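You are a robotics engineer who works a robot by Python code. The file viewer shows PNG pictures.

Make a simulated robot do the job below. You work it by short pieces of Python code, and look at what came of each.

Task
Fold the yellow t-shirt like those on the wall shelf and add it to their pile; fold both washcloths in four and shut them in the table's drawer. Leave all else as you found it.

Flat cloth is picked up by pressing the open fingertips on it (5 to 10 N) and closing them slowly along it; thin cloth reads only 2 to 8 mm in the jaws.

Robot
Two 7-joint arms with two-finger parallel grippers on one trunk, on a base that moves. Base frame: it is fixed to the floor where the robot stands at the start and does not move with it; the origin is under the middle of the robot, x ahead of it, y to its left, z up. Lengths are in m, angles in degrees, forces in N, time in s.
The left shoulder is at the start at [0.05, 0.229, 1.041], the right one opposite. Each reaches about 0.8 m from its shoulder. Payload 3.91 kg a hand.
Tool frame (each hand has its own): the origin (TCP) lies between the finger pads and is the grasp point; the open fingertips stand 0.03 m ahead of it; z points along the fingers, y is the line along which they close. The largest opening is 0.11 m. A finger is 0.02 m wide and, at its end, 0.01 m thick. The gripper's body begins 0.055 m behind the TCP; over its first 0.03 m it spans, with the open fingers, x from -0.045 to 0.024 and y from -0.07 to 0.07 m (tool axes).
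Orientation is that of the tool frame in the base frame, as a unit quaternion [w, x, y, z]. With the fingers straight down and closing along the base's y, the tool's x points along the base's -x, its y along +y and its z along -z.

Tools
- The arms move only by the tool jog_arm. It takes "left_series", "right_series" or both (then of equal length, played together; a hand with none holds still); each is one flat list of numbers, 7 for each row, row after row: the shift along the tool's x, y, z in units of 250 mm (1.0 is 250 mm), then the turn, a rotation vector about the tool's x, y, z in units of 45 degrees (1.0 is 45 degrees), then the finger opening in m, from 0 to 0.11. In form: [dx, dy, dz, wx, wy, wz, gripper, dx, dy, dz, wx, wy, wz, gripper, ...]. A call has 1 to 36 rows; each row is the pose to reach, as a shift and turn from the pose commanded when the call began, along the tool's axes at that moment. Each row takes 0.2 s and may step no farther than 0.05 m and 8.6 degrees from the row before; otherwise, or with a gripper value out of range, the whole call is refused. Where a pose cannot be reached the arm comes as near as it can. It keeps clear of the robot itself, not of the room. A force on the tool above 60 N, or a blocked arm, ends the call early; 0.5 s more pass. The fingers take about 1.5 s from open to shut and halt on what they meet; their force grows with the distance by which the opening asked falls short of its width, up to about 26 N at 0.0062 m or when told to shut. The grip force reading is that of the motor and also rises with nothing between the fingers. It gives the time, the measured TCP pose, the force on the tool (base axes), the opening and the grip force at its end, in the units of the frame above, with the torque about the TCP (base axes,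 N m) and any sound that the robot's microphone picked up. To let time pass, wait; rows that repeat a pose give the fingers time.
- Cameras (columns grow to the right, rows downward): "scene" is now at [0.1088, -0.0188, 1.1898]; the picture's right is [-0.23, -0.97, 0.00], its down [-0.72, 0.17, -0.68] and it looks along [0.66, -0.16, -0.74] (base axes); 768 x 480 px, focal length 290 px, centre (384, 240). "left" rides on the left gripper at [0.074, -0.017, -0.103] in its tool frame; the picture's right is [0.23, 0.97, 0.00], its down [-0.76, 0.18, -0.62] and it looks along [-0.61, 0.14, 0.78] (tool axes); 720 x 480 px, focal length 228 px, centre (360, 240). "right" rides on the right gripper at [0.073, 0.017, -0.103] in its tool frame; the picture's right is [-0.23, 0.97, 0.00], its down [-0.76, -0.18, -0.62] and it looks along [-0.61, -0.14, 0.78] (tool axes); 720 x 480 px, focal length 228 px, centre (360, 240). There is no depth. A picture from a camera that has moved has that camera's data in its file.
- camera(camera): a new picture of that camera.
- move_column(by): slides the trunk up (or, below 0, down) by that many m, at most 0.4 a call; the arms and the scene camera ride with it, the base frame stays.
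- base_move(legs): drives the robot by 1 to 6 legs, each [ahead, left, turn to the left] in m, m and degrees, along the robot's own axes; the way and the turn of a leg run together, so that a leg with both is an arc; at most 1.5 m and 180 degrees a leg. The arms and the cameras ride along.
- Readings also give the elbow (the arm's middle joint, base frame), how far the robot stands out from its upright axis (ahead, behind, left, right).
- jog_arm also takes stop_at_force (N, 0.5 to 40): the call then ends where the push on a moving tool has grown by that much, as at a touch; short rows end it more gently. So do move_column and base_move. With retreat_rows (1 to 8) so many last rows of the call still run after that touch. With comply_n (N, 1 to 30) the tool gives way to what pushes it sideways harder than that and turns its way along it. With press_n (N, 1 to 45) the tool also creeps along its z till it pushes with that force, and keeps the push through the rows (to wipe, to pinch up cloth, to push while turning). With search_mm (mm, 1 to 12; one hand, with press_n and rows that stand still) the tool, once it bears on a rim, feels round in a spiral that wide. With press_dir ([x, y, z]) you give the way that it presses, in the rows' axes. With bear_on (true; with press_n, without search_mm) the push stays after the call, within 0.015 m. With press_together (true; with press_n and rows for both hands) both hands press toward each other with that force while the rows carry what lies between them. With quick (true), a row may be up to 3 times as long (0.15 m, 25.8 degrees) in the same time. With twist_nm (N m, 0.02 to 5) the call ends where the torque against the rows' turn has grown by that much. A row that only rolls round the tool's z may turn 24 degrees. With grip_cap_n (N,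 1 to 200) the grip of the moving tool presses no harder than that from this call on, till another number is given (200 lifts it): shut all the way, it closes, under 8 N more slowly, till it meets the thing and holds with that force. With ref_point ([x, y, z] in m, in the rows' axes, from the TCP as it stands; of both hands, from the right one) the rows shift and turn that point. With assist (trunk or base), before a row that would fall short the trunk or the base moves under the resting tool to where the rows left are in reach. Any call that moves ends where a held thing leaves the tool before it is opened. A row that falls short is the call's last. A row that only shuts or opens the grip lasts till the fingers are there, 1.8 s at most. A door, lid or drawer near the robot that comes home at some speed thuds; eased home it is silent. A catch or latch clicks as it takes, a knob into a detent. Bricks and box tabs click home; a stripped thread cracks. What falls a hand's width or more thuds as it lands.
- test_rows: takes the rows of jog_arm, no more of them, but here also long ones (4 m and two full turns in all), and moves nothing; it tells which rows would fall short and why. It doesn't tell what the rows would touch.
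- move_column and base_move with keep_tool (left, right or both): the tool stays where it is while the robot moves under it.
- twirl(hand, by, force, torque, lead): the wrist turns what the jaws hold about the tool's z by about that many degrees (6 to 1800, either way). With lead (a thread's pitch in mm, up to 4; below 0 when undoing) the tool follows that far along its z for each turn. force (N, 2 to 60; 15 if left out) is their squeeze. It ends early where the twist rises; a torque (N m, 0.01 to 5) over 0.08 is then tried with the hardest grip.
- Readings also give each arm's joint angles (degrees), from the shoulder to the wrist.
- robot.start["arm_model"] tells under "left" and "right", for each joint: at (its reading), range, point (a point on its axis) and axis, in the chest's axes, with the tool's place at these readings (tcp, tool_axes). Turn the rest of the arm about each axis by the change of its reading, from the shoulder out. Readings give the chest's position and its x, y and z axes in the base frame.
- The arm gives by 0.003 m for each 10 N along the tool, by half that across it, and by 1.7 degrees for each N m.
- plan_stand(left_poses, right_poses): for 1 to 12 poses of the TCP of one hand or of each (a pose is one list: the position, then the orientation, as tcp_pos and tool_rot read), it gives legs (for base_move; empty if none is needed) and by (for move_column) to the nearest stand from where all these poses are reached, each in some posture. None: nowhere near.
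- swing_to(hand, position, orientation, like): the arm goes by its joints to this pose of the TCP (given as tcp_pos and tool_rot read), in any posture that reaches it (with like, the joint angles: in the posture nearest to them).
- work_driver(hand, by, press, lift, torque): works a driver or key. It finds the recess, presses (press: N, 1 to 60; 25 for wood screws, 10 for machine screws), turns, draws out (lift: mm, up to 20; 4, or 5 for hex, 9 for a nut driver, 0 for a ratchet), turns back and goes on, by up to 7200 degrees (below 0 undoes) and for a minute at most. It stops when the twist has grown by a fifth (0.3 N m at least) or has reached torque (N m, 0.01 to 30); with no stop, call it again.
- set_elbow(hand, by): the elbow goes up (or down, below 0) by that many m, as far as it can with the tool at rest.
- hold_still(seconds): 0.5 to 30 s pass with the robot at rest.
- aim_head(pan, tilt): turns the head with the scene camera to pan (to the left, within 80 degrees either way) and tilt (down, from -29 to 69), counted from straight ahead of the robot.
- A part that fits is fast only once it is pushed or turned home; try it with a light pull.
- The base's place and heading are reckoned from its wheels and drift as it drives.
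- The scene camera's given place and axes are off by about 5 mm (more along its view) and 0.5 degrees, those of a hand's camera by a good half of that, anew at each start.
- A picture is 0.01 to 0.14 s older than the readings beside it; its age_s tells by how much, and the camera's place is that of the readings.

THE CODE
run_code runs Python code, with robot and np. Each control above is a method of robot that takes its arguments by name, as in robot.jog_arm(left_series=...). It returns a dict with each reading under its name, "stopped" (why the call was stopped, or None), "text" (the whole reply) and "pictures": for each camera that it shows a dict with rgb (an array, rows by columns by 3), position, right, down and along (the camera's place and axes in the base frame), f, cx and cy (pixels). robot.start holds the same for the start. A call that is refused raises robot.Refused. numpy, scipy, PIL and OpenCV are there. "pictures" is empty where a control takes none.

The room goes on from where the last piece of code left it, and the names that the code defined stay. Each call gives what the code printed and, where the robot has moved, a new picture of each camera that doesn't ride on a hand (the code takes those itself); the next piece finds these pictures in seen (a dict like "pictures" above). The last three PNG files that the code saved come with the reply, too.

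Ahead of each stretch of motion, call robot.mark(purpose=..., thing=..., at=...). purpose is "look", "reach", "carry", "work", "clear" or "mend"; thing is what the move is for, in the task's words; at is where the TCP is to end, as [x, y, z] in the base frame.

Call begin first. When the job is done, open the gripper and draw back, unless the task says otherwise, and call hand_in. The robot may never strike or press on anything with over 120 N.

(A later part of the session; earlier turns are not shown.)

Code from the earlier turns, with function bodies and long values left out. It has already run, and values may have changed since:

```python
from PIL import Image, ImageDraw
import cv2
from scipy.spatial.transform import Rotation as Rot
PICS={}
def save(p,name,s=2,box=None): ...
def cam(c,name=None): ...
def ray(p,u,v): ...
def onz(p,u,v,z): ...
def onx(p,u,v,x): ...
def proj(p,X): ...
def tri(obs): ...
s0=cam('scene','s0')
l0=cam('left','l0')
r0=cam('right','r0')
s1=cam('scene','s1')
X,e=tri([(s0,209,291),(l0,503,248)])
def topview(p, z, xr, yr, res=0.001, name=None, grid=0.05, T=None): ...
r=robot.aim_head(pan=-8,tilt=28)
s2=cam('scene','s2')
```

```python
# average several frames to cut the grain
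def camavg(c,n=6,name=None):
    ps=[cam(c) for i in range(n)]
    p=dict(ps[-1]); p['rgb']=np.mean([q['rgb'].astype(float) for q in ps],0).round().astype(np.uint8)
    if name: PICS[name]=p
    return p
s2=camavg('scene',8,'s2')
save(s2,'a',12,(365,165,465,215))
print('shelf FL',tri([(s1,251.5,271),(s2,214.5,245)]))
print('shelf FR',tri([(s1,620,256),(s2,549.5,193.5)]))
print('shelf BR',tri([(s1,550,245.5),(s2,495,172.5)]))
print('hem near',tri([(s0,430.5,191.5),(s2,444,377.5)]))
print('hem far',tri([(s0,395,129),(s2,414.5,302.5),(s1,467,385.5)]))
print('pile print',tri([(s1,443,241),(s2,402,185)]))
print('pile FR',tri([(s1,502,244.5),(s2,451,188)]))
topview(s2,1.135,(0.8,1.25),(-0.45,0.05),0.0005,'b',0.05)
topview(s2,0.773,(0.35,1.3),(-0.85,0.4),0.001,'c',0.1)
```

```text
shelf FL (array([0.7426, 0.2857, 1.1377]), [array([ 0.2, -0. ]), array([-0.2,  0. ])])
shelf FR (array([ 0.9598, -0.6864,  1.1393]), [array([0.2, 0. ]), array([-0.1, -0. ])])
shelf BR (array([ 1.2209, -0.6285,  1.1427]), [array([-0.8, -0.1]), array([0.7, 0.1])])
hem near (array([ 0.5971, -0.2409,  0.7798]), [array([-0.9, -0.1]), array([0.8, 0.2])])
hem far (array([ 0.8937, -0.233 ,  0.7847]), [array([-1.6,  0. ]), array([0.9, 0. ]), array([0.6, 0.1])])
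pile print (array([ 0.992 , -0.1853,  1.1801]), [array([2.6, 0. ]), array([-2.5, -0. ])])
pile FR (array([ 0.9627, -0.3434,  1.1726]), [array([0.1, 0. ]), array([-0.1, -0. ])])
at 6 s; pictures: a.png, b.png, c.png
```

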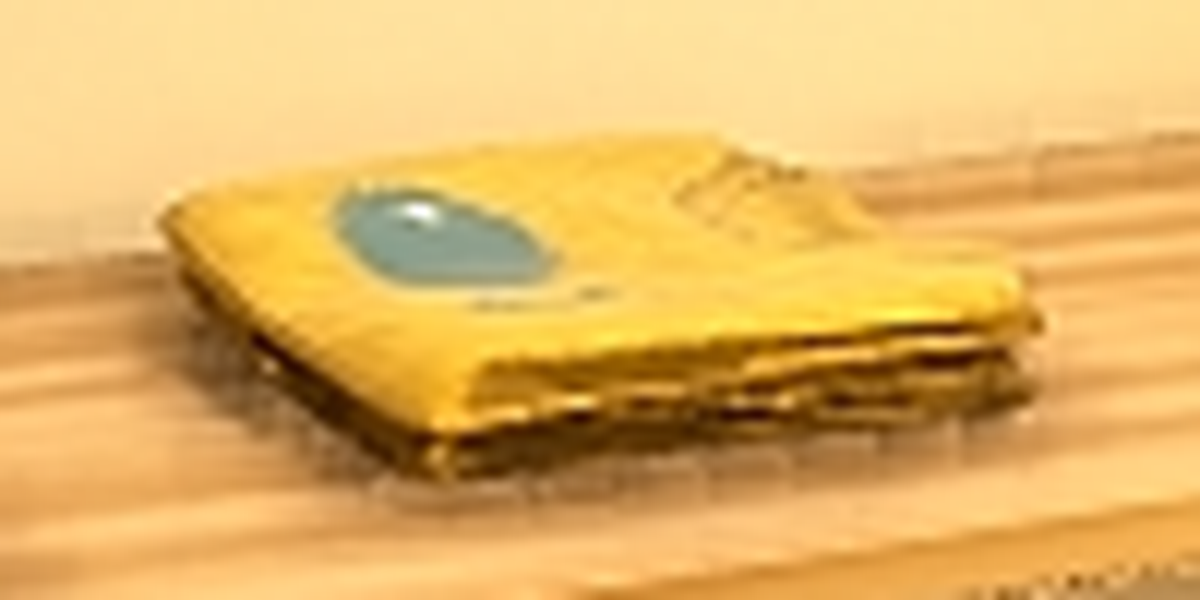

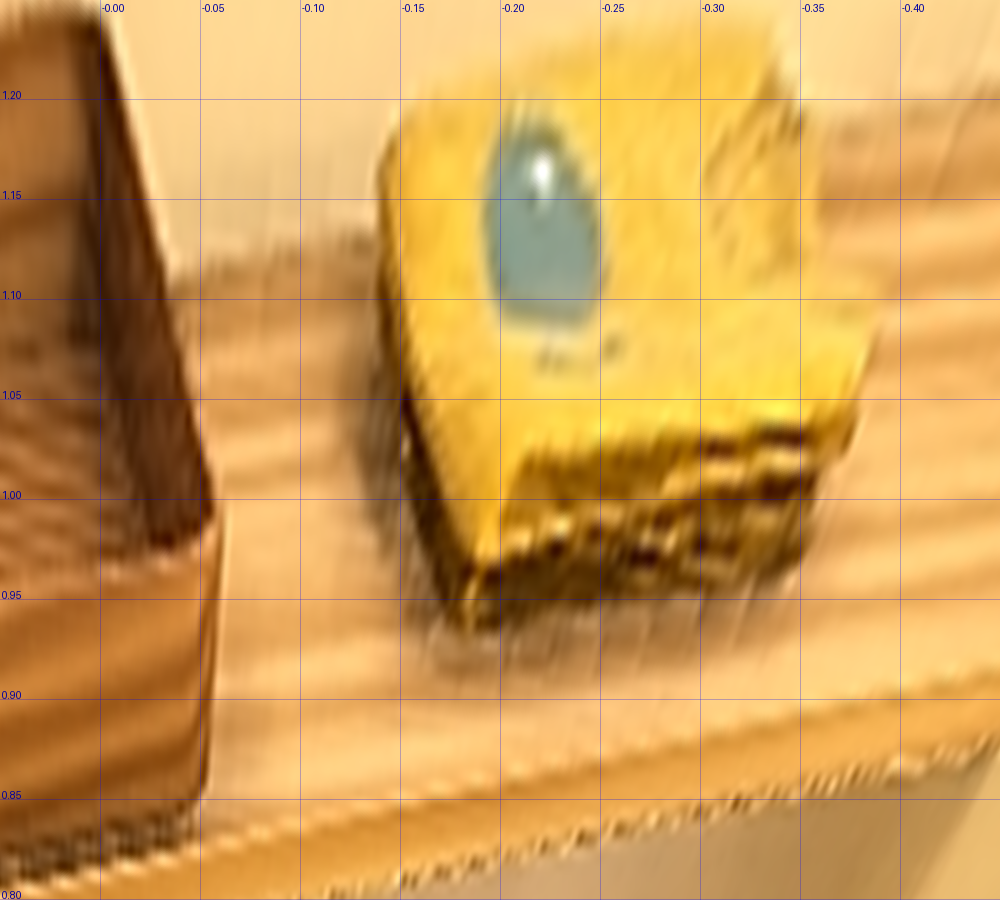

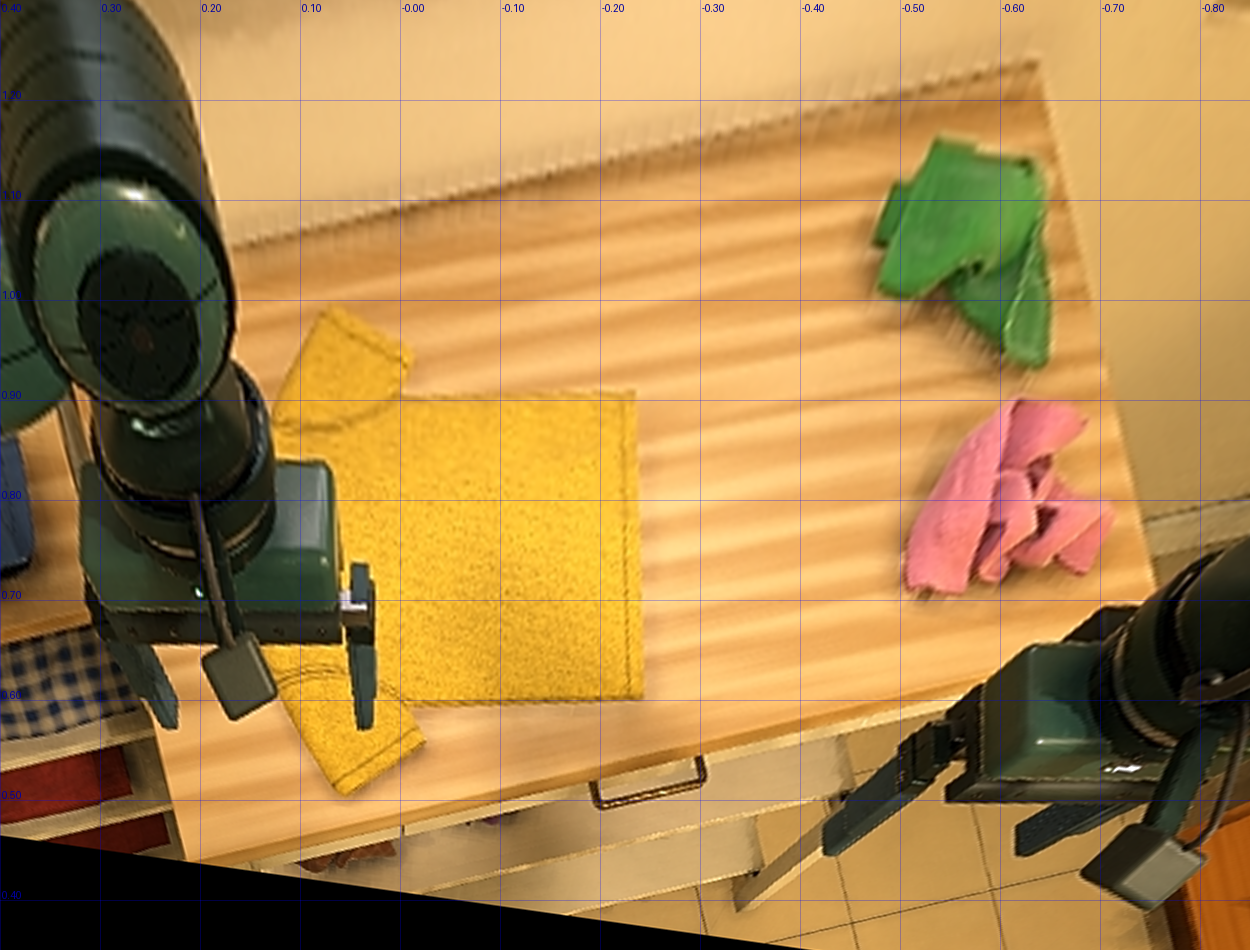

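```python
TH=np.arctan2(0.9598-0.7426,0.6864+0.2857); print(np.degrees(TH))
a=onz(s2,249,477,0.773); b=onz(s2,481,249,0.773); print(a,b)
T=(np.array([0.,0.]),TH)
topview(s2,1.175,(0.75,1.15),(-0.68,-0.25),0.0005,'a',0.05,T)
topview(s2,1.139,(0.75,1.15),(-0.68,-0.25),0.0005,'b',0.05,T)
save(s1,'c',12,(412,222,512,272))
```

```text
12.594942431213703
[0.4432 0.2105 0.773 ] [ 1.2394 -0.635   0.773 ]
at 6 s; pictures: a.png, b.png, c.png
```

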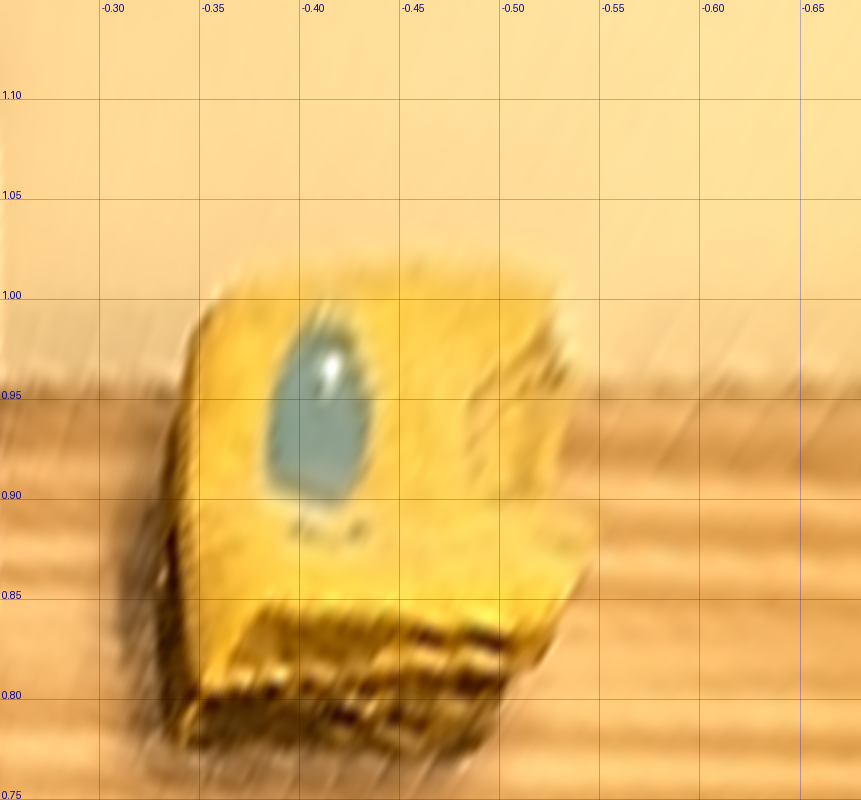

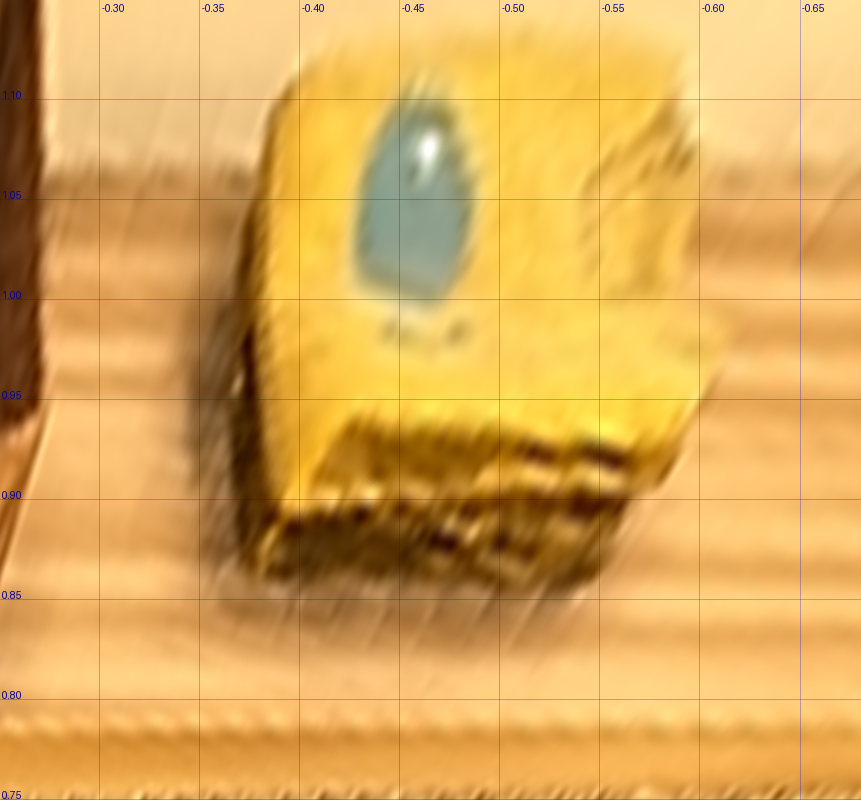

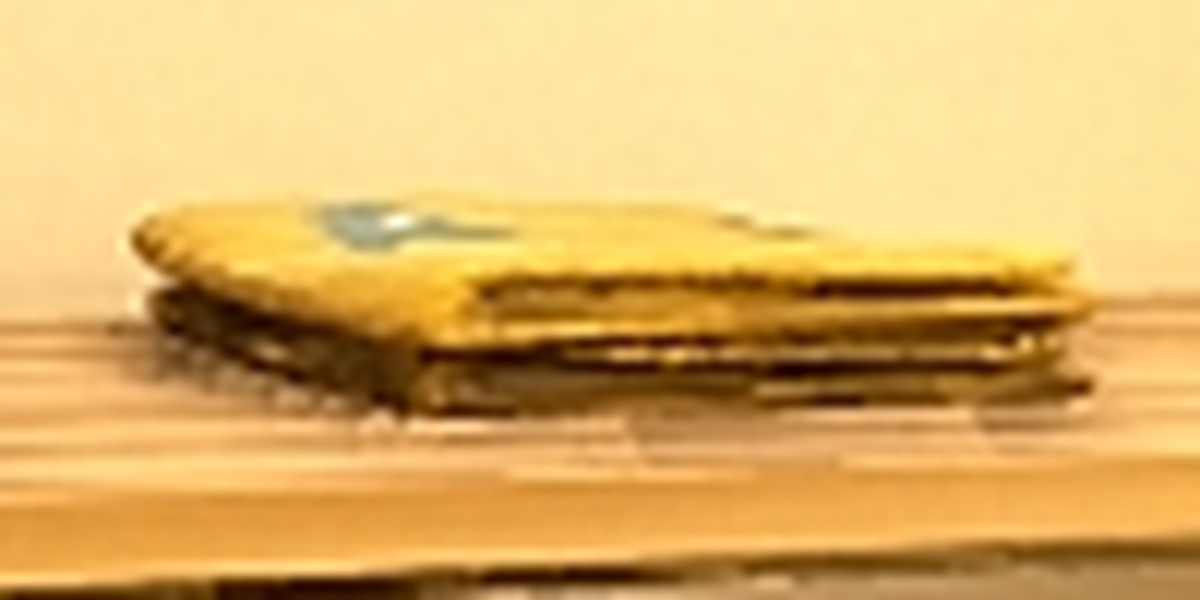

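```python
l2=camavg('left',3,'l2'); r2=camavg('right',3,'r2'); save(l2,'a'); save(r2,'b')
def Rtool(yaw=0,tilt=0,roll=0):
    # yaw about z (deg); tilt: fingers lean forward (toward +x after yaw); roll about tool z
    R0=np.diag([-1.,1,-1])
    return Rot.from_euler('z',yaw,degrees=True).as_matrix()@Rot.from_euler('y',-tilt,degrees=True).as_matrix()@R0@Rot.from_euler('z',roll,degrees=True).as_matrix()
def quat(R):
    q=Rot.from_matrix(R).as_quat(); return [float(q[3]),float(q[0]),float(q[1]),float(q[2])]
def q2R(q): return Rot.from_quat([q[1],q[2],q[3],q[0]]).as_matrix()
def pose(p,R): return [float(v) for v in p]+quat(R)
print(Rtool(0,30)[:,2])
for tilt in (0,20,35):
    R=Rtool(0,tilt)
    r=robot.plan_stand(left_poses=[pose([0.96,0.05,0.8],R),pose([0.54,0.05,0.8],R)],right_poses=[pose([0.89,-0.21,0.8],R),pose([0.62,-0.21,0.8],R)])
    print(tilt,r['text'])
```

```text
[ 0.5    0.    -0.866]
0 legs: None
by: None
20 legs: None
by: None
35 legs: None
by: None
at 6 s; pictures: scene, a.png, b.png
```

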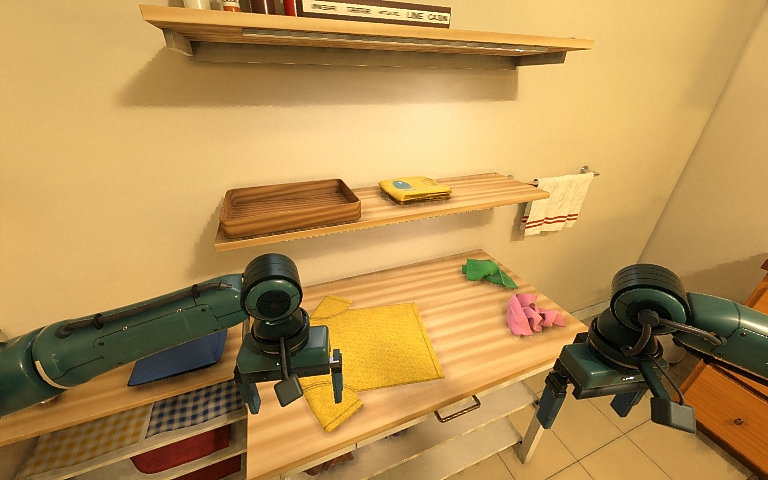

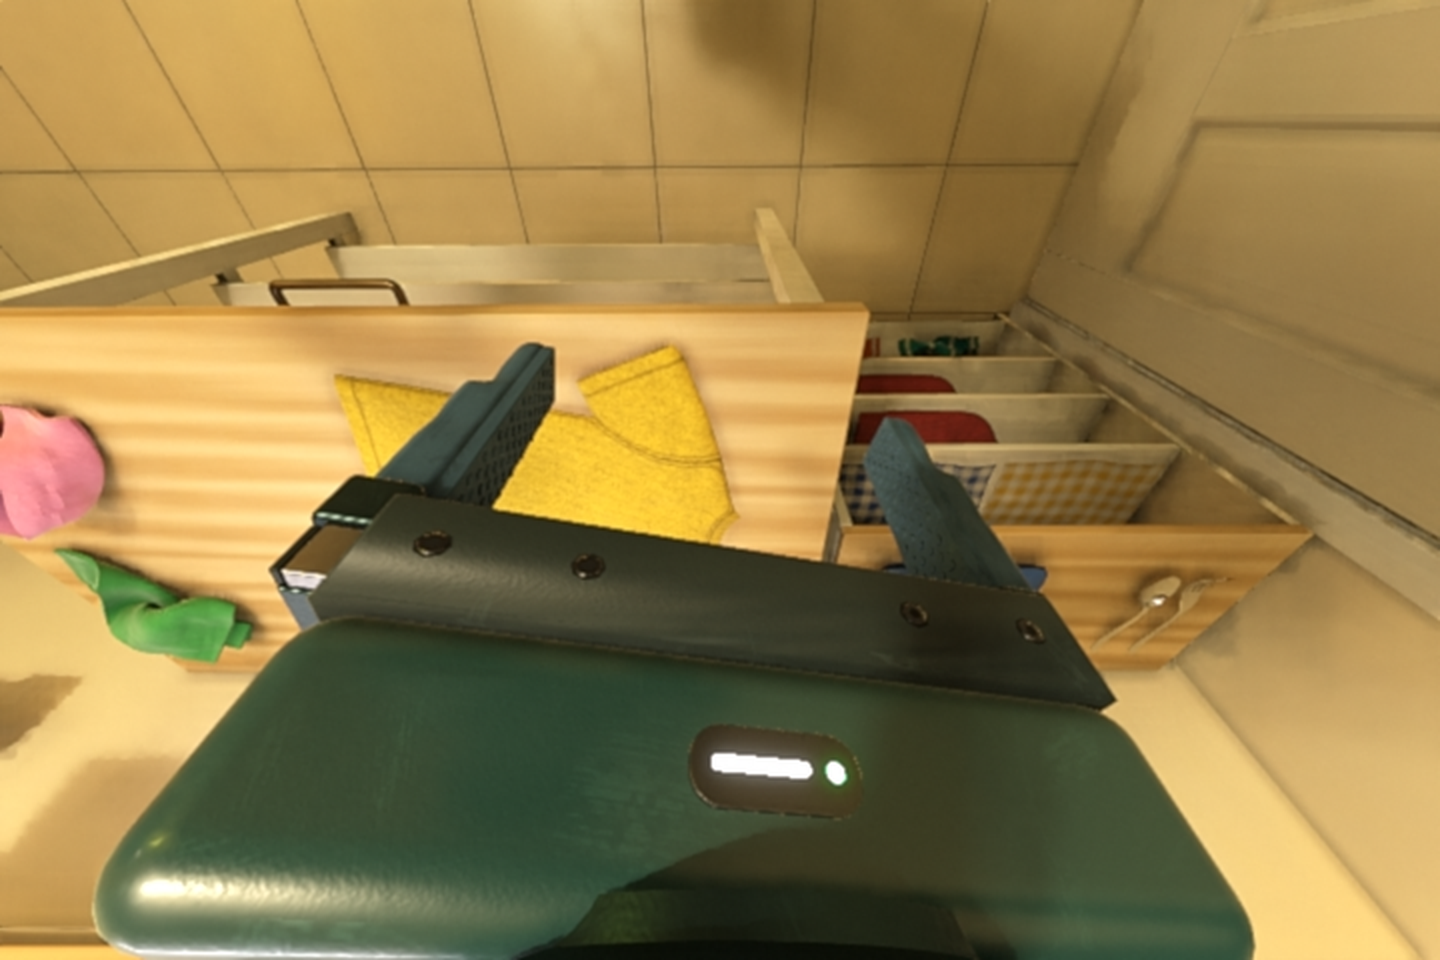

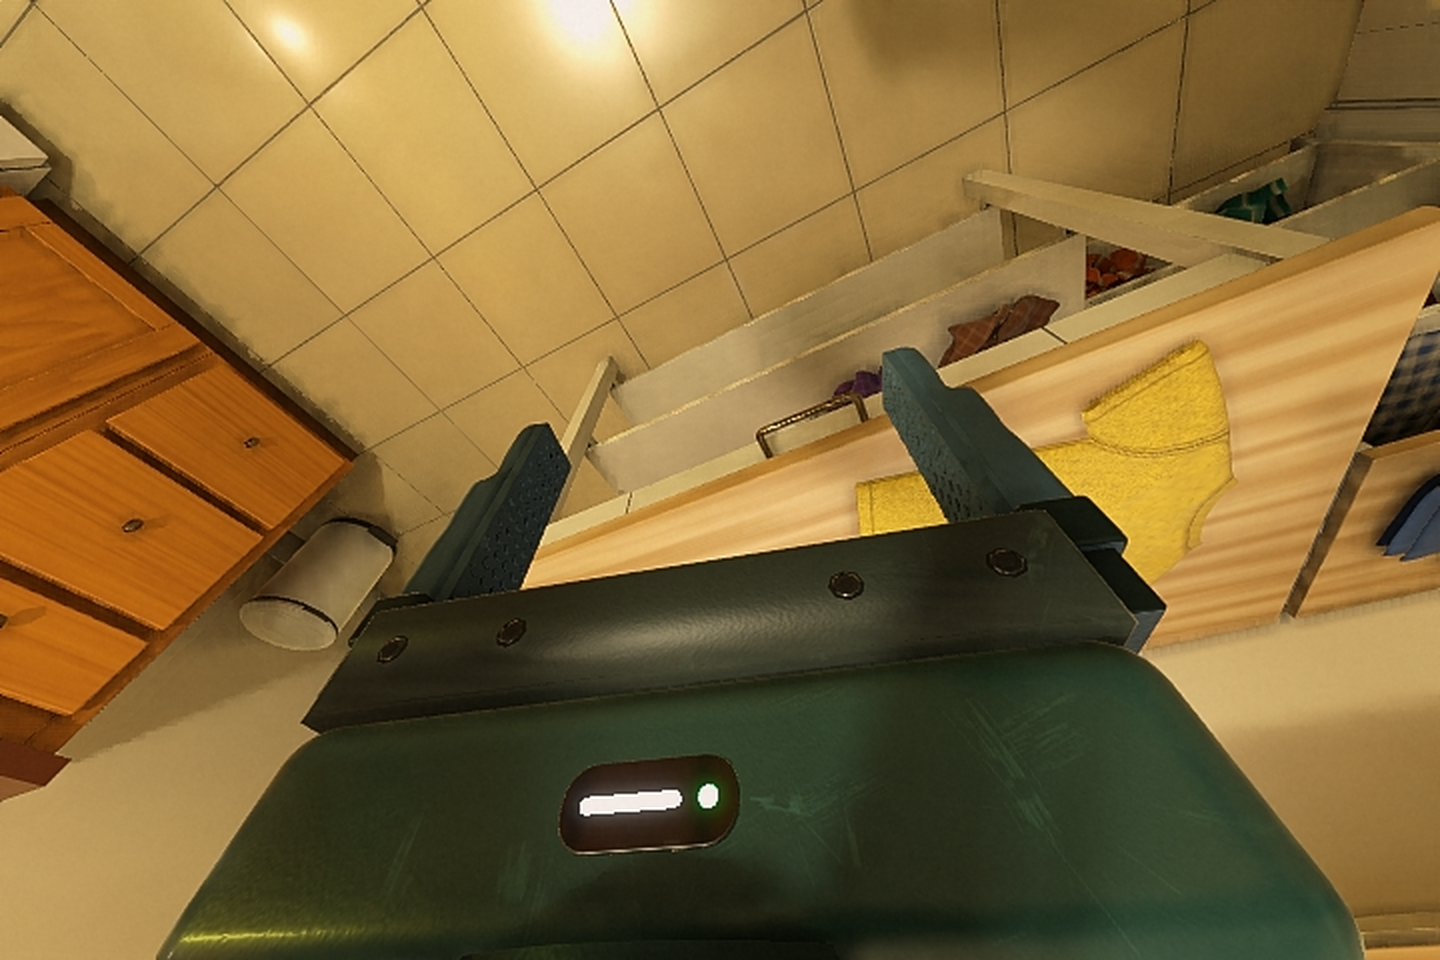

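```python
for z in (0.05,0.15,0.3): print(onz(r0,428,2,z))
for tilt in (0,20,35,50):
    R=Rtool(0,tilt)
    r=robot.plan_stand(left_poses=[pose([0.96,0.05,0.8],R)],right_poses=[pose([0.89,-0.21,0.8],R)])
    print('far',tilt,r['text'].replace('\n',' '))
    r=robot.plan_stand(left_poses=[pose([0.54,0.05,0.8],R),pose([0.80,0.05,0.8],R)],right_poses=[pose([0.62,-0.21,0.8],R),pose([0.74,-0.21,0.8],R)])
    print('near',tilt,r['text'].replace('\n',' '))
for tilt in (0,30,60,85):
    R=Rtool(12.6,tilt)
    r=robot.plan_stand(right_poses=[pose([1.0,-0.25,1.22],R)])
    print('shelf',tilt,r['text'].replace('\n',' '))
topview(l2,0.775,(0.45,1.05),(-0.3,0.3),0.0006,'a',0.05)
topview(r2,0.775,(0.45,1.05),(-0.3,0.3),0.0006,'b',0.05)
topview(s2,0.775,(0.45,1.05),(-0.3,0.3),0.0006,'c',0.05)
```

```text
[ 0.178  -0.1067  0.05  ]
[ 0.1872 -0.1302  0.15  ]
[ 0.2009 -0.1656  0.3   ]
far 0 legs: None by: None
near 0 legs: [[0.225, -0.075, 0.0]] by: -0.2
far 20 legs: [[0.3, -0.3, 0.0]] by: -0.3
near 20 legs: [[0.225, -0.075, 0.0]] by: -0.2
far 35 legs: [[0.3, -0.3, 0.0]] by: -0.3
near 35 legs: [[0.225, -0.075, 0.0]] by: -0.1
far 50 legs: [[0.225, -0.075, 0.0]] by: -0.3
near 50 legs: [[0.15, -0.075, 0.0]] by: -0.2
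shelf 0 legs: [[0.3, -0.375, 0.0], [0.0, 0.0, 90.0]] by: 0.0
shelf 30 legs: [[0.225, -0.15, 0.0], [0.0, 0.0, 60.0]] by: 0.0
shelf 60 legs: [[0.225, -0.075, 0.0], [0.0, 0.0, 30.0]] by: 0.0
shelf 85 legs: [[0.225, -0.075, 0.0], [0.0, 0.0, 15.0]] by: 0.0
at 6 s; pictures: scene, a.png, b.png, c.png
```

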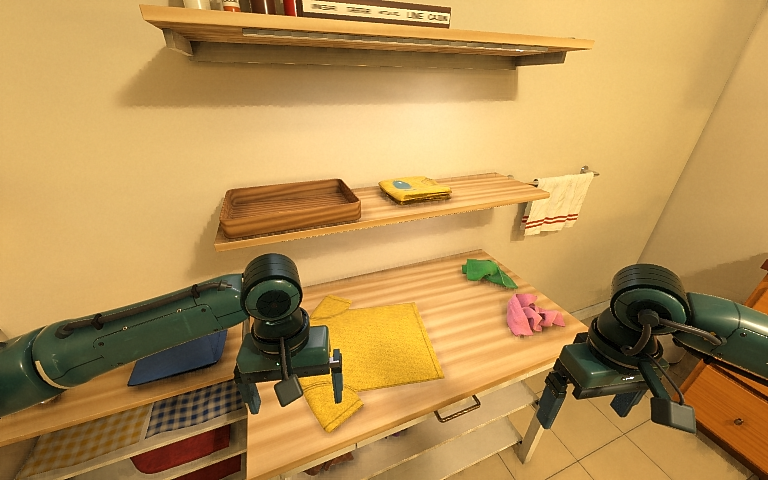

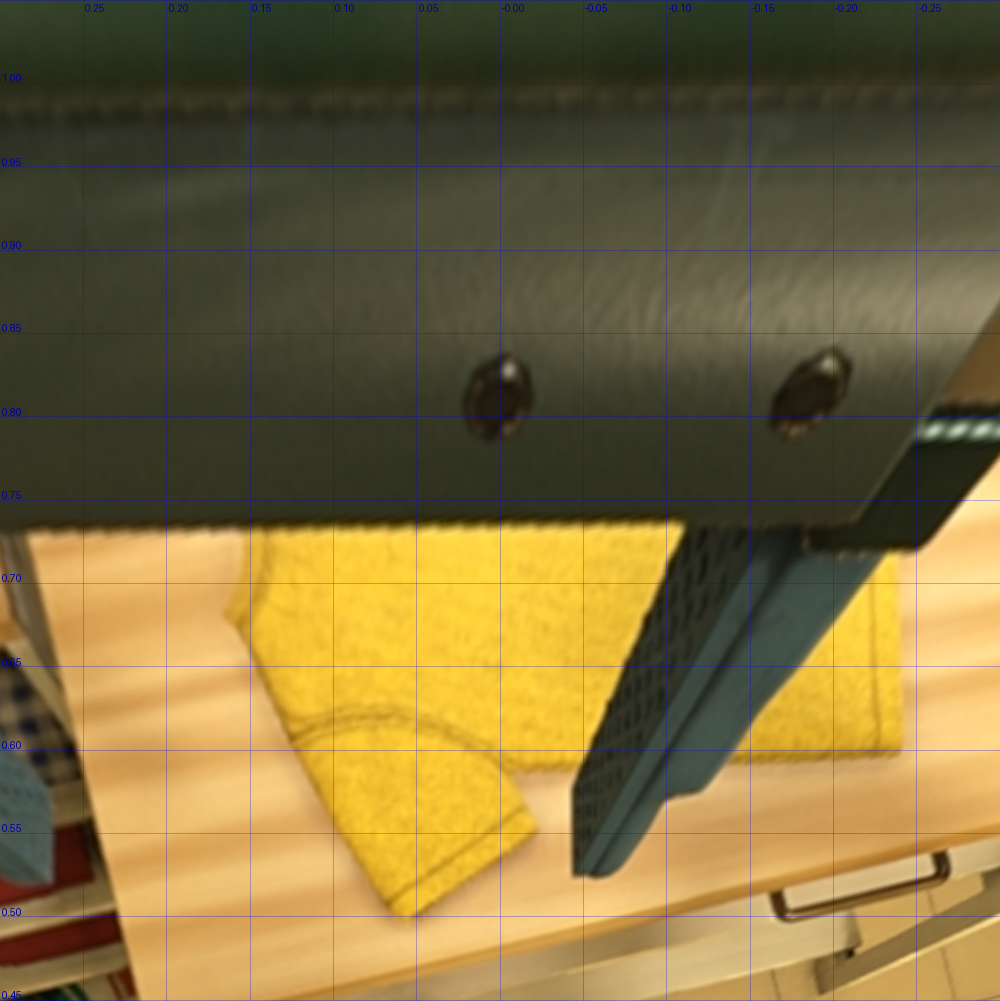

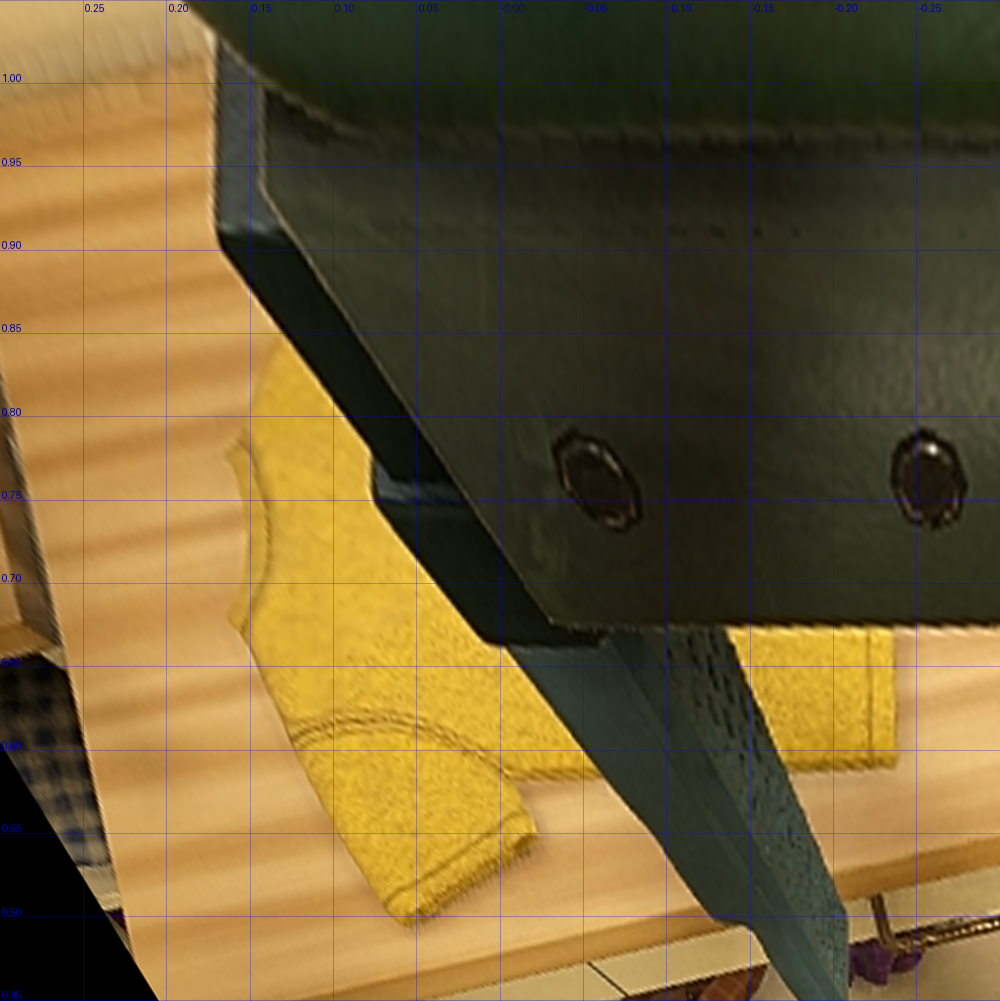

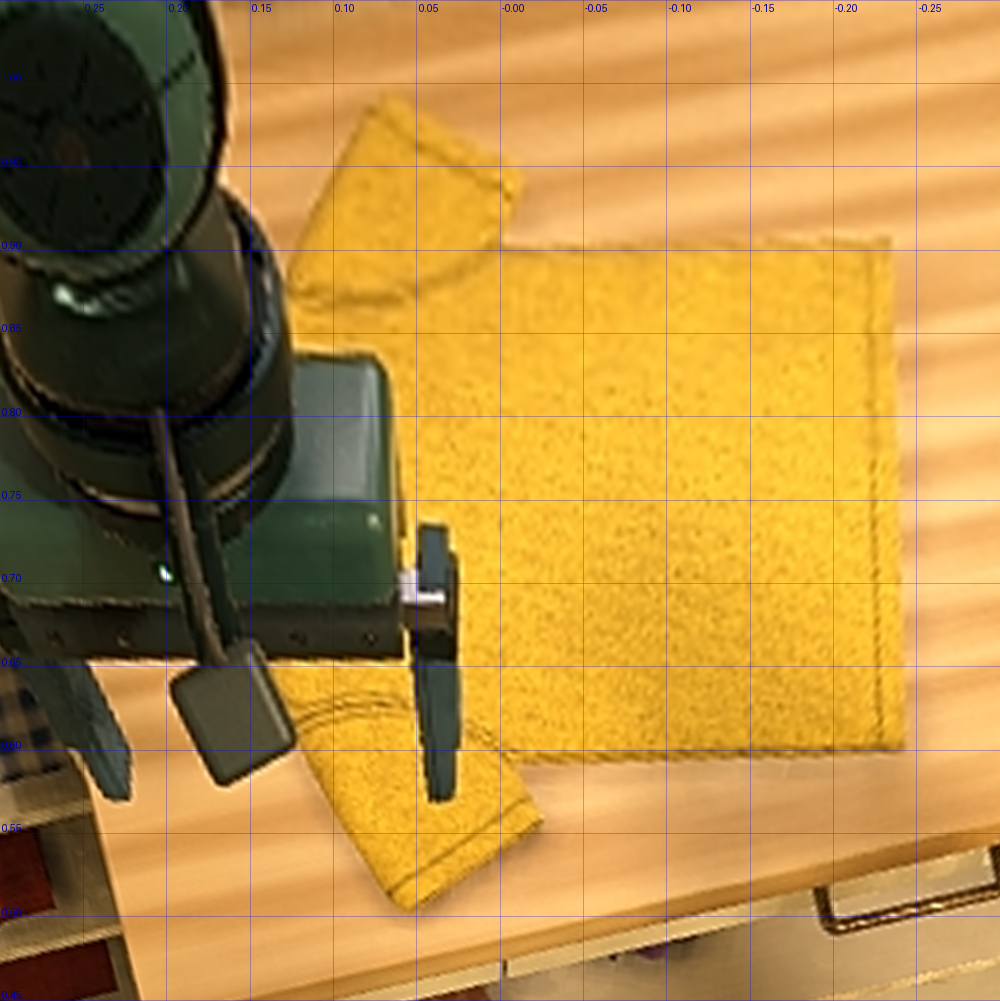

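```python
from scipy.interpolate import PchipInterpolator
from scipy.optimize import least_squares
AM=robot.start['arm_model']
def fk(h,q):
    m=AM[h]; Tm=np.eye(4); pts=[]
    for i in range(7):
        pts.append((Tm@np.r_[m['point'][i],1])[:3])
        ax=np.array(m['axis'][i]); ax/=np.linalg.norm(ax); p=np.array(m['point'][i])
        R=Rot.from_rotvec(ax*np.radians(q[i]-m['at'][i])).as_matrix()
        A=np.eye(4); A[:3,:3]=R; A[:3,3]=p-R@p; Tm=Tm@A
    return (Tm@np.r_[m['tcp'],1])[:3],Tm[:3,:3]@np.array(m['tool_axes']).T,np.array(pts)
def ik(h,p,R,chest,head,q0=None,tries=1):
    Rz=Rot.from_euler('z',head,degrees=True).as_matrix()
    pl=Rz.T@(np.array(p)-chest); Rl=Rz.T@R
    rg=np.array(AM[h]['range']); best=None
    q0=np.array(AM[h]['at'] if q0 is None else q0,float)
    rs=np.random.RandomState(0)
    for t in range(tries):
        qs=q0 if t==0 else rs.uniform(rg[:,0]+3,rg[:,1]-3)
        qs=np.clip(qs,rg[:,0]+2.1,rg[:,1]-2.1)
        def f(q):
            a,B,_=fk(h,q); return np.r_[(a-pl)*100,Rot.from_matrix(B@Rl.T).as_rotvec()*20,(q-qs)*0.0005]
        s=least_squares(f,qs,bounds=(rg[:,0]+2,rg[:,1]-2))
        e=np.linalg.norm(s.fun[:6])
        if best is None or e<best[0]-0.02: best=(e,s.x)
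        if e<0.05: break
    e,q=best; _,_,pts=fk(h,q)
    return e,q,(Rz@pts.T).T+chest
chest=np.array([0.255,-0.12,1.07])
for h,p,R in [('left',[0.517,0.05,0.80],Rtool(0,20)),('left',[0.517,0.05,0.80],Rtool(0,0)),('left',[0.80,0.05,0.82],Rtool(0,0)),('left',[0.965,0.055,0.80],Rtool(0,25)),('left',[0.965,0.055,0.80],Rtool(0,30)),('left',[0.70,0.055,0.82],Rtool(0,45)),
              ('right',[0.61,-0.22,0.80],Rtool(0,20)),('right',[0.61,-0.22,0.80],Rtool(45,0)),('right',[0.61,-0.22,0.80],Rtool(-45,0)),('right',[0.72,-0.22,0.80],Rtool(0,0)),('right',[0.89,-0.215,0.80],Rtool(0,15)),('right',[0.89,-0.215,0.80],Rtool(0,25)),('right',[0.78,-0.215,0.80],Rtool(0,45))]:
    e,q,pts=ik(h,p,R,chest,0)
    print(h,p,np.round(R[:,2],2),'err %.2f'%e,np.round(q),'elbow',np.round(pts[3],2),'wrist',np.round(pts[5],2))
```

```text
left [0.517, 0.05, 0.8] [ 0.34  0.   -0.94] err 4.39 [ 104.   36. -131.  142.   58.  -69.  113.] elbow [0.56 0.28 1.12] wrist [0.5  0.03 0.97]
left [0.517, 0.05, 0.8] [ 0.  0. -1.] err 0.18 [ 78.  54. -98. 142.  71. -85.  90.] elbow [0.5  0.35 1.02] wrist [0.52 0.05 0.99]
left [0.8, 0.05, 0.82] [ 0.  0. -1.] err 0.00 [ 76.  30. -78.  77.  77. -92.  45.] elbow [0.57 0.25 1.01] wrist [0.8  0.05 1.01]
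left [0.965, 0.055, 0.8] [ 0.42  0.   -0.91] err 0.00 [ 78.  13. -83.  38.  68. -61.  28.] elbow [0.61 0.16 1.01] wrist [0.88 0.06 0.97]
left [0.965, 0.055, 0.8] [ 0.5   0.   -0.87] err 0.00 [ 77.  17. -84.  46.  63. -57.  35.] elbow [0.6  0.18 1.  ] wrist [0.87 0.06 0.96]
left [0.7, 0.055, 0.82] [ 0.71  0.   -0.71] err 0.00 [ 63.  53. -87. 131.  21. -79.  84.] elbow [0.49 0.34 0.98] wrist [0.57 0.06 0.95]
right [0.61, -0.22, 0.8] [ 0.34  0.   -0.94] err 0.00 [  39.   30.  -60.  131. -146.  111. -107.] elbow [ 0.49 -0.49  0.86] wrist [ 0.55 -0.22  0.98]
right [0.61, -0.22, 0.8] [ 0.  0. -1.] err 0.00 [  49.   30.  -61.  120. -119.  110. -150.] elbow [ 0.52 -0.49  0.9 ] wrist [ 0.61 -0.22  0.99]
right [0.61, -0.22, 0.8] [ 0.  0. -1.] err 0.00 [  46.   29.  -58.  120. -122.  113.  -62.] elbow [ 0.51 -0.48  0.88] wrist [ 0.61 -0.22  0.99]
right [0.72, -0.22, 0.8] [ 0.  0. -1.] err 0.00 [  54.   23.  -56.   95. -123.  108. -123.] elbow [ 0.55 -0.45  0.91] wrist [ 0.72 -0.22  0.99]
right [0.89, -0.215, 0.8] [ 0.26  0.   -0.97] err 0.00 [  67.    9.  -59.   55. -133.   85. -143.] elbow [ 0.59 -0.38  0.96] wrist [ 0.84 -0.21  0.98]
right [0.89, -0.215, 0.8] [ 0.42  0.   -0.91] err 0.00 [  62.   14.  -59.   67. -141.   80. -137.] elbow [ 0.58 -0.41  0.94] wrist [ 0.81 -0.21  0.97]
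right [0.78, -0.215, 0.8] [ 0.71  0.   -0.71] err 0.00 [  55.   31.  -74.  108. -162.   81. -107.] elbow [ 0.53 -0.49  0.92] wrist [ 0.65 -0.21  0.93]
at 6 s; pictures: none, as the robot has not moved
```

```python
THd=12.6; TH=np.radians(THd); T=(np.array([0.,0.]),TH)
RZ=Rot.from_euler('z',THd,degrees=True).as_matrix()
def W(X,Y,z): return RZ@np.array([X,Y,z],float)
def TT(p): return RZ.T@np.array(p,float)
def RT(yaw=0,tilt=0,roll=0): return Rtool(yaw+THd,tilt,roll)
def lean(R,ax,deg):
    # turn R about a table axis ('X','Y','Z' or vector)
    v={'X':[1,0,0],'Y':[0,1,0],'Z':[0,0,1]}[ax] if isinstance(ax,str) else np.array(ax)/np.linalg.norm(ax)
    return Rot.from_rotvec(RZ@np.array(v,float)*np.radians(deg)).as_matrix()@R
ST={}; GRIP={'left':0.11,'right':0.11}
def upd(r):
    for k,v in r.items():
        if k not in('pictures','text'): ST[k]=v
    return r
def cur(h): return np.array(ST[h+'_tcp_pos']),q2R(ST[h+'_tool_rot'])
def show(r=None):
    if r is not None and r.get('stopped'): print('STOPPED:',r['stopped'])
    for h in('left','right'):
        p,R=cur(h)
        print(h,'T',np.round(TT(p),4),'z',np.round(TT(R[:,2]),2),'y',np.round(TT(R[:,1]),2),'F',np.round(TT(ST[h+'_wrist_force']),1),'w',ST[h+'_width'],'gf',ST[h+'_grip_force'],'q',np.round(ST[h+'_joint angles']),'elb',np.round(TT(ST[h+'_elbow']),2))
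    ca=np.array(ST['chest axes'])
    print('t',ST['time'],'chest',np.round(TT(ST['chest position']),3),'head %.1f'%(np.degrees(np.arctan2(ca[0][1],ca[0][0]))-THd),[ (k,v) for k,v in (r or {}).items() if 'sound' in k or 'heard' in k])
def drive(X,Y,hd=0,**kw):
    c=np.array(ST['chest position']); ca=np.array(ST['chest axes']); h0=np.arctan2(ca[0][1],ca[0][0])
    d=W(X,Y,0)[:2]-c[:2]; th=np.radians(hd+THd)-h0
    if abs(th)<np.radians(0.7): th=0
    a=h0+th/2; v=np.array([[np.cos(a),np.sin(a)],[-np.sin(a),np.cos(a)]])@d/np.sinc(th/2/np.pi)
    return upd(robot.base_move(legs=[[float(v[0]),float(v[1]),float(np.degrees(th))]],**kw))
def path(h,keys,ease=True):
    # keys: (n_rows, pos(base) or None, R or None, grip or None); smooth through the keys
    p0,R0=cur(h); ts=[0];ps=[p0];Rs=[R0];gs=[GRIP[h]]
    for n,p,R,g in keys:
        ts.append(ts[-1]+n); ps.append(ps[-1] if p is None else np.array(p,float)); Rs.append(Rs[-1] if R is None else R); gs.append(gs[-1] if g is None else g)
    ts=np.array(ts,float); t=np.arange(1,ts[-1]+1)
    from scipy.interpolate import CubicHermiteSpline
    def sp(vals):
        vals=np.array(vals); d=PchipInterpolator(ts,vals).derivative()(ts)
        if ease: d[0]*=0.3; d[-1]*=0.3
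        return CubicHermiteSpline(ts,vals,d)(t)
    P=sp([TT(p) for p in ps])@RZ.T
    u=sp(np.arange(len(ts),dtype=float)*0+np.r_[0,np.cumsum([Rot.from_matrix(Rs[i].T@Rs[i+1]).magnitude()+1e-6 for i in range(len(Rs)-1)])])
    cum=np.r_[0,np.cumsum([Rot.from_matrix(Rs[i].T@Rs[i+1]).magnitude()+1e-6 for i in range(len(Rs)-1)])]
    from scipy.spatial.transform import Slerp
    RR=Slerp(cum,Rot.from_matrix(np.array(Rs)))(np.clip(u,0,cum[-1])).as_matrix()
    G=np.interp(t,ts,gs)
    return [(P[i],RR[i],float(G[i])) for i in range(len(t))]
def rows(h,pl):
    p0,R0=cur(h); out=[]; pp,Rp=p0,R0; mx=[0,0]
    for p,R,g in pl:
        mx=[max(mx[0],np.linalg.norm(p-pp)),max(mx[1],np.degrees(Rot.from_matrix(Rp.T@R).magnitude()))]; pp,Rp=p,R
        out+=list(R0.T@(p-p0)/0.25)+list(np.degrees(Rot.from_matrix(R0.T@R).as_rotvec())/45)+[min(0.11,max(0,g))]
    return [float(v) for v in out],mx
def mk(L,R):
    kw={}
    for h,k in(('left',L),('right',R)):
        if k is not None:
            pl=k if len(k[0])==3 else path(h,k)
            kw[h+'_series'],mx=rows(h,pl)
            if mx[0]>0.049 or mx[1]>8.5: print('big step',h,mx)
    return kw
def test(L=None,R=None):
    r=robot.test_rows(**mk(L,R)); print('TEST:',r['text'].replace('\n',' | ')); return r
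def go(L=None,R=None,quiet=False,**kw):
    a=mk(L,R); r=upd(robot.jog_arm(**a,**kw))
    for h in('left','right'):
        if h+'_series' in a: GRIP[h]=a[h+'_series'][-1]
    if not quiet or r.get('stopped'): show(r)
    return r
def mark(purpose,thing,at): robot.mark(purpose=purpose,thing=thing,at=[float(v) for v in at])
upd(r_:=robot.camera(camera='scene')); print(r_['text'])
mark('reach','yellow t-shirt',W(0.52,-0.06,0.88))
r=upd(robot.aim_head(pan=0,tilt=42)); 
r=drive(0.07,-0.24); show(r)
r=upd(robot.move_column(by=-0.16)); show(r); print(r['text'])
```

```text
taken
left T [ 0.4834 -0.158   1.0567] z [-0.   -0.01 -1.  ] y [-0.    1.   -0.01] F [-0.8 -0.5 -0.3] w 0.1099 gf 0.0 q [ 75.  30. -78. 108.  79. -98.  76.] elb [0.39 0.13 1.21]
right T [ 0.4053 -0.5681  1.056 ] z [-0.01  0.   -1.  ] y [-0.01  1.    0.  ] F [-0.1  0.1  0.1] w 0.1099 gf 0.0 q [  30.   76.  -31.  128.  -99.   98. -135.] elb [ 0.18 -0.77  1.21]
t 10.4 chest [ 0.073 -0.241  1.274] head 0.3 []
left T [ 0.4835 -0.1588  0.8975] z [-0.   -0.01 -1.  ] y [-0.    1.   -0.01] F [-0.3 -0.4 -0.2] w 0.1099 gf 0.0 q [ 75.  30. -77. 108.  79. -98.  76.] elb [0.39 0.13 1.05]
right T [ 0.405  -0.5688  0.8969] z [-0.01  0.   -1.  ] y [-0.01  1.    0.  ] F [0. 0. 0.] w 0.1099 gf 0.1 q [  30.   75.  -30.  129.  -99.   98. -135.] elb [ 0.18 -0.77  1.05]
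t 13.0 chest [ 0.073 -0.241  1.114] head 0.3 []
time: 13.0
left_tcp_pos: [0.5065, -0.0495, 0.8975]
left_tool_rot: [0.0, -0.112, 0.994, -0.005]
left_wrist_force: [-0.2, -0.5, -0.2]
left_wrist_torque: [0.08, -0.02, 0.0]
left_width: 0.1099
left_grip_force: 0.0
left_joint angles: [74.9, 29.8, -77.4, 108.0, 79.2, -98.2, 76.1]
left_elbow: [0.354, 0.2081, 1.046]
right_tcp_pos: [0.5193, -0.4668, 0.8969]
right_tool_rot: [-0.004, -0.113, 0.994, 0.0]
right_wrist_force: [0.0, 0.0, 0.0]
right_wrist_torque: [0.0, -0.01, 0.0]
right_width: 0.1099
right_grip_force: 0.1
right_joint angles: [29.7, 75.4, -29.9, 128.7, -99.2, 98.5, -134.9]
right_elbow: [0.3469, -0.7089, 1.0469]
trunk travel left (down, up): [-0.334, 0.169]
robot x, y, heading: [0.126, -0.2196, 12.9]
stands out: [0.45, 0.3, 0.43, 0.6]
chest position: [0.1239, -0.2197, 1.1142]
chest axes: [[0.9749, 0.2228, 0.0001], [-0.2228, 0.9749, 0.0], [-0.0001, 0.0, 1.0]]
head pan, tilt: [0.0, 41.9]
at 13 s; pictures: scene
```

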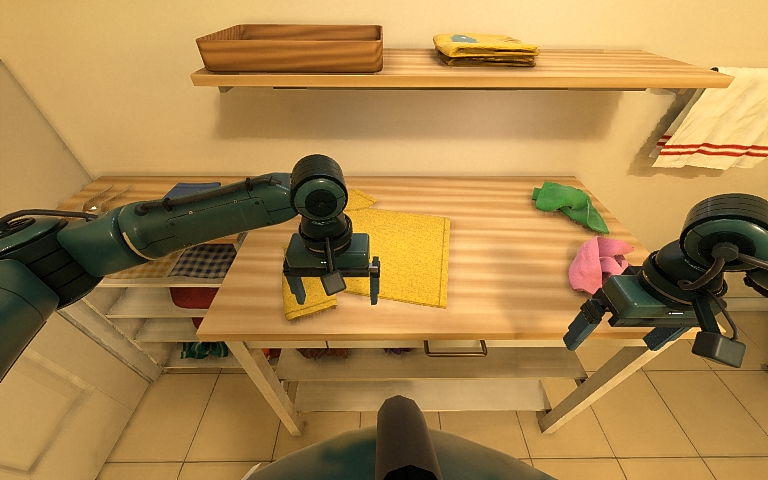

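```python
s3=camavg('scene',5,'s3'); l3=camavg('left',3,'l3'); r3=camavg('right',3,'r3')
save(s3,'a',10,(420,20,550,85))
topview(s3,0.776,(0.42,1.02),(-0.52,0.12),0.0006,'b',0.05,T)
topview(l3,0.776,(0.42,1.02),(-0.52,0.12),0.0006,'c',0.05,T)
for nm,ob in dict(hem=[(s3,447,306.5),(s2,444,377.5),(s0,430.5,191.5)],sl=[(s3,287,319.5),(s2,328,431.5),(l2,336,173),(r2,599.5,170)],corner=[(s3,196,333.5),(l2,434.5,155)],
   shFL=[(s3,191.5,73.5),(s2,214.5,245),(s1,251.5,271)],shFR=[(s3,735,76),(s2,549.5,193.5),(s1,620,256)],prt=[(s3,462,38),(s2,402,185),(s1,443,241)]).items():
    X,e=tri(ob); print(nm,TT(X),e)
```

```text
hem [ 0.5335 -0.367   0.7779] [array([0.1, 1.5]), array([ 0.6, -0.6]), array([-1.2, -0.4])]
sl [ 0.4991 -0.0525  0.7802] [array([0.3, 2.1]), array([0.1, 2.5]), array([0.2, 1.4]), array([1.2, 3.4])]
corner [0.4625 0.1038 0.7933] [array([-1.7,  1.5]), array([-1.5,  1.9])]
shFL [0.7851 0.1159 1.1404] [array([0.1, 2.4]), array([-0.2, -0.7]), array([ 0.4, -1.1])]
shFR [ 0.7866 -0.8794  1.1399] [array([-0.9,  0.7]), array([ 0.1, -0.2]), array([ 0.3, -0.2])]
prt [ 0.9368 -0.4021  1.1787] [array([-0.8,  0.6]), array([-2.2, -0.5]), array([2.8, 0.2])]
at 13 s; pictures: a.png, b.png, c.png
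```

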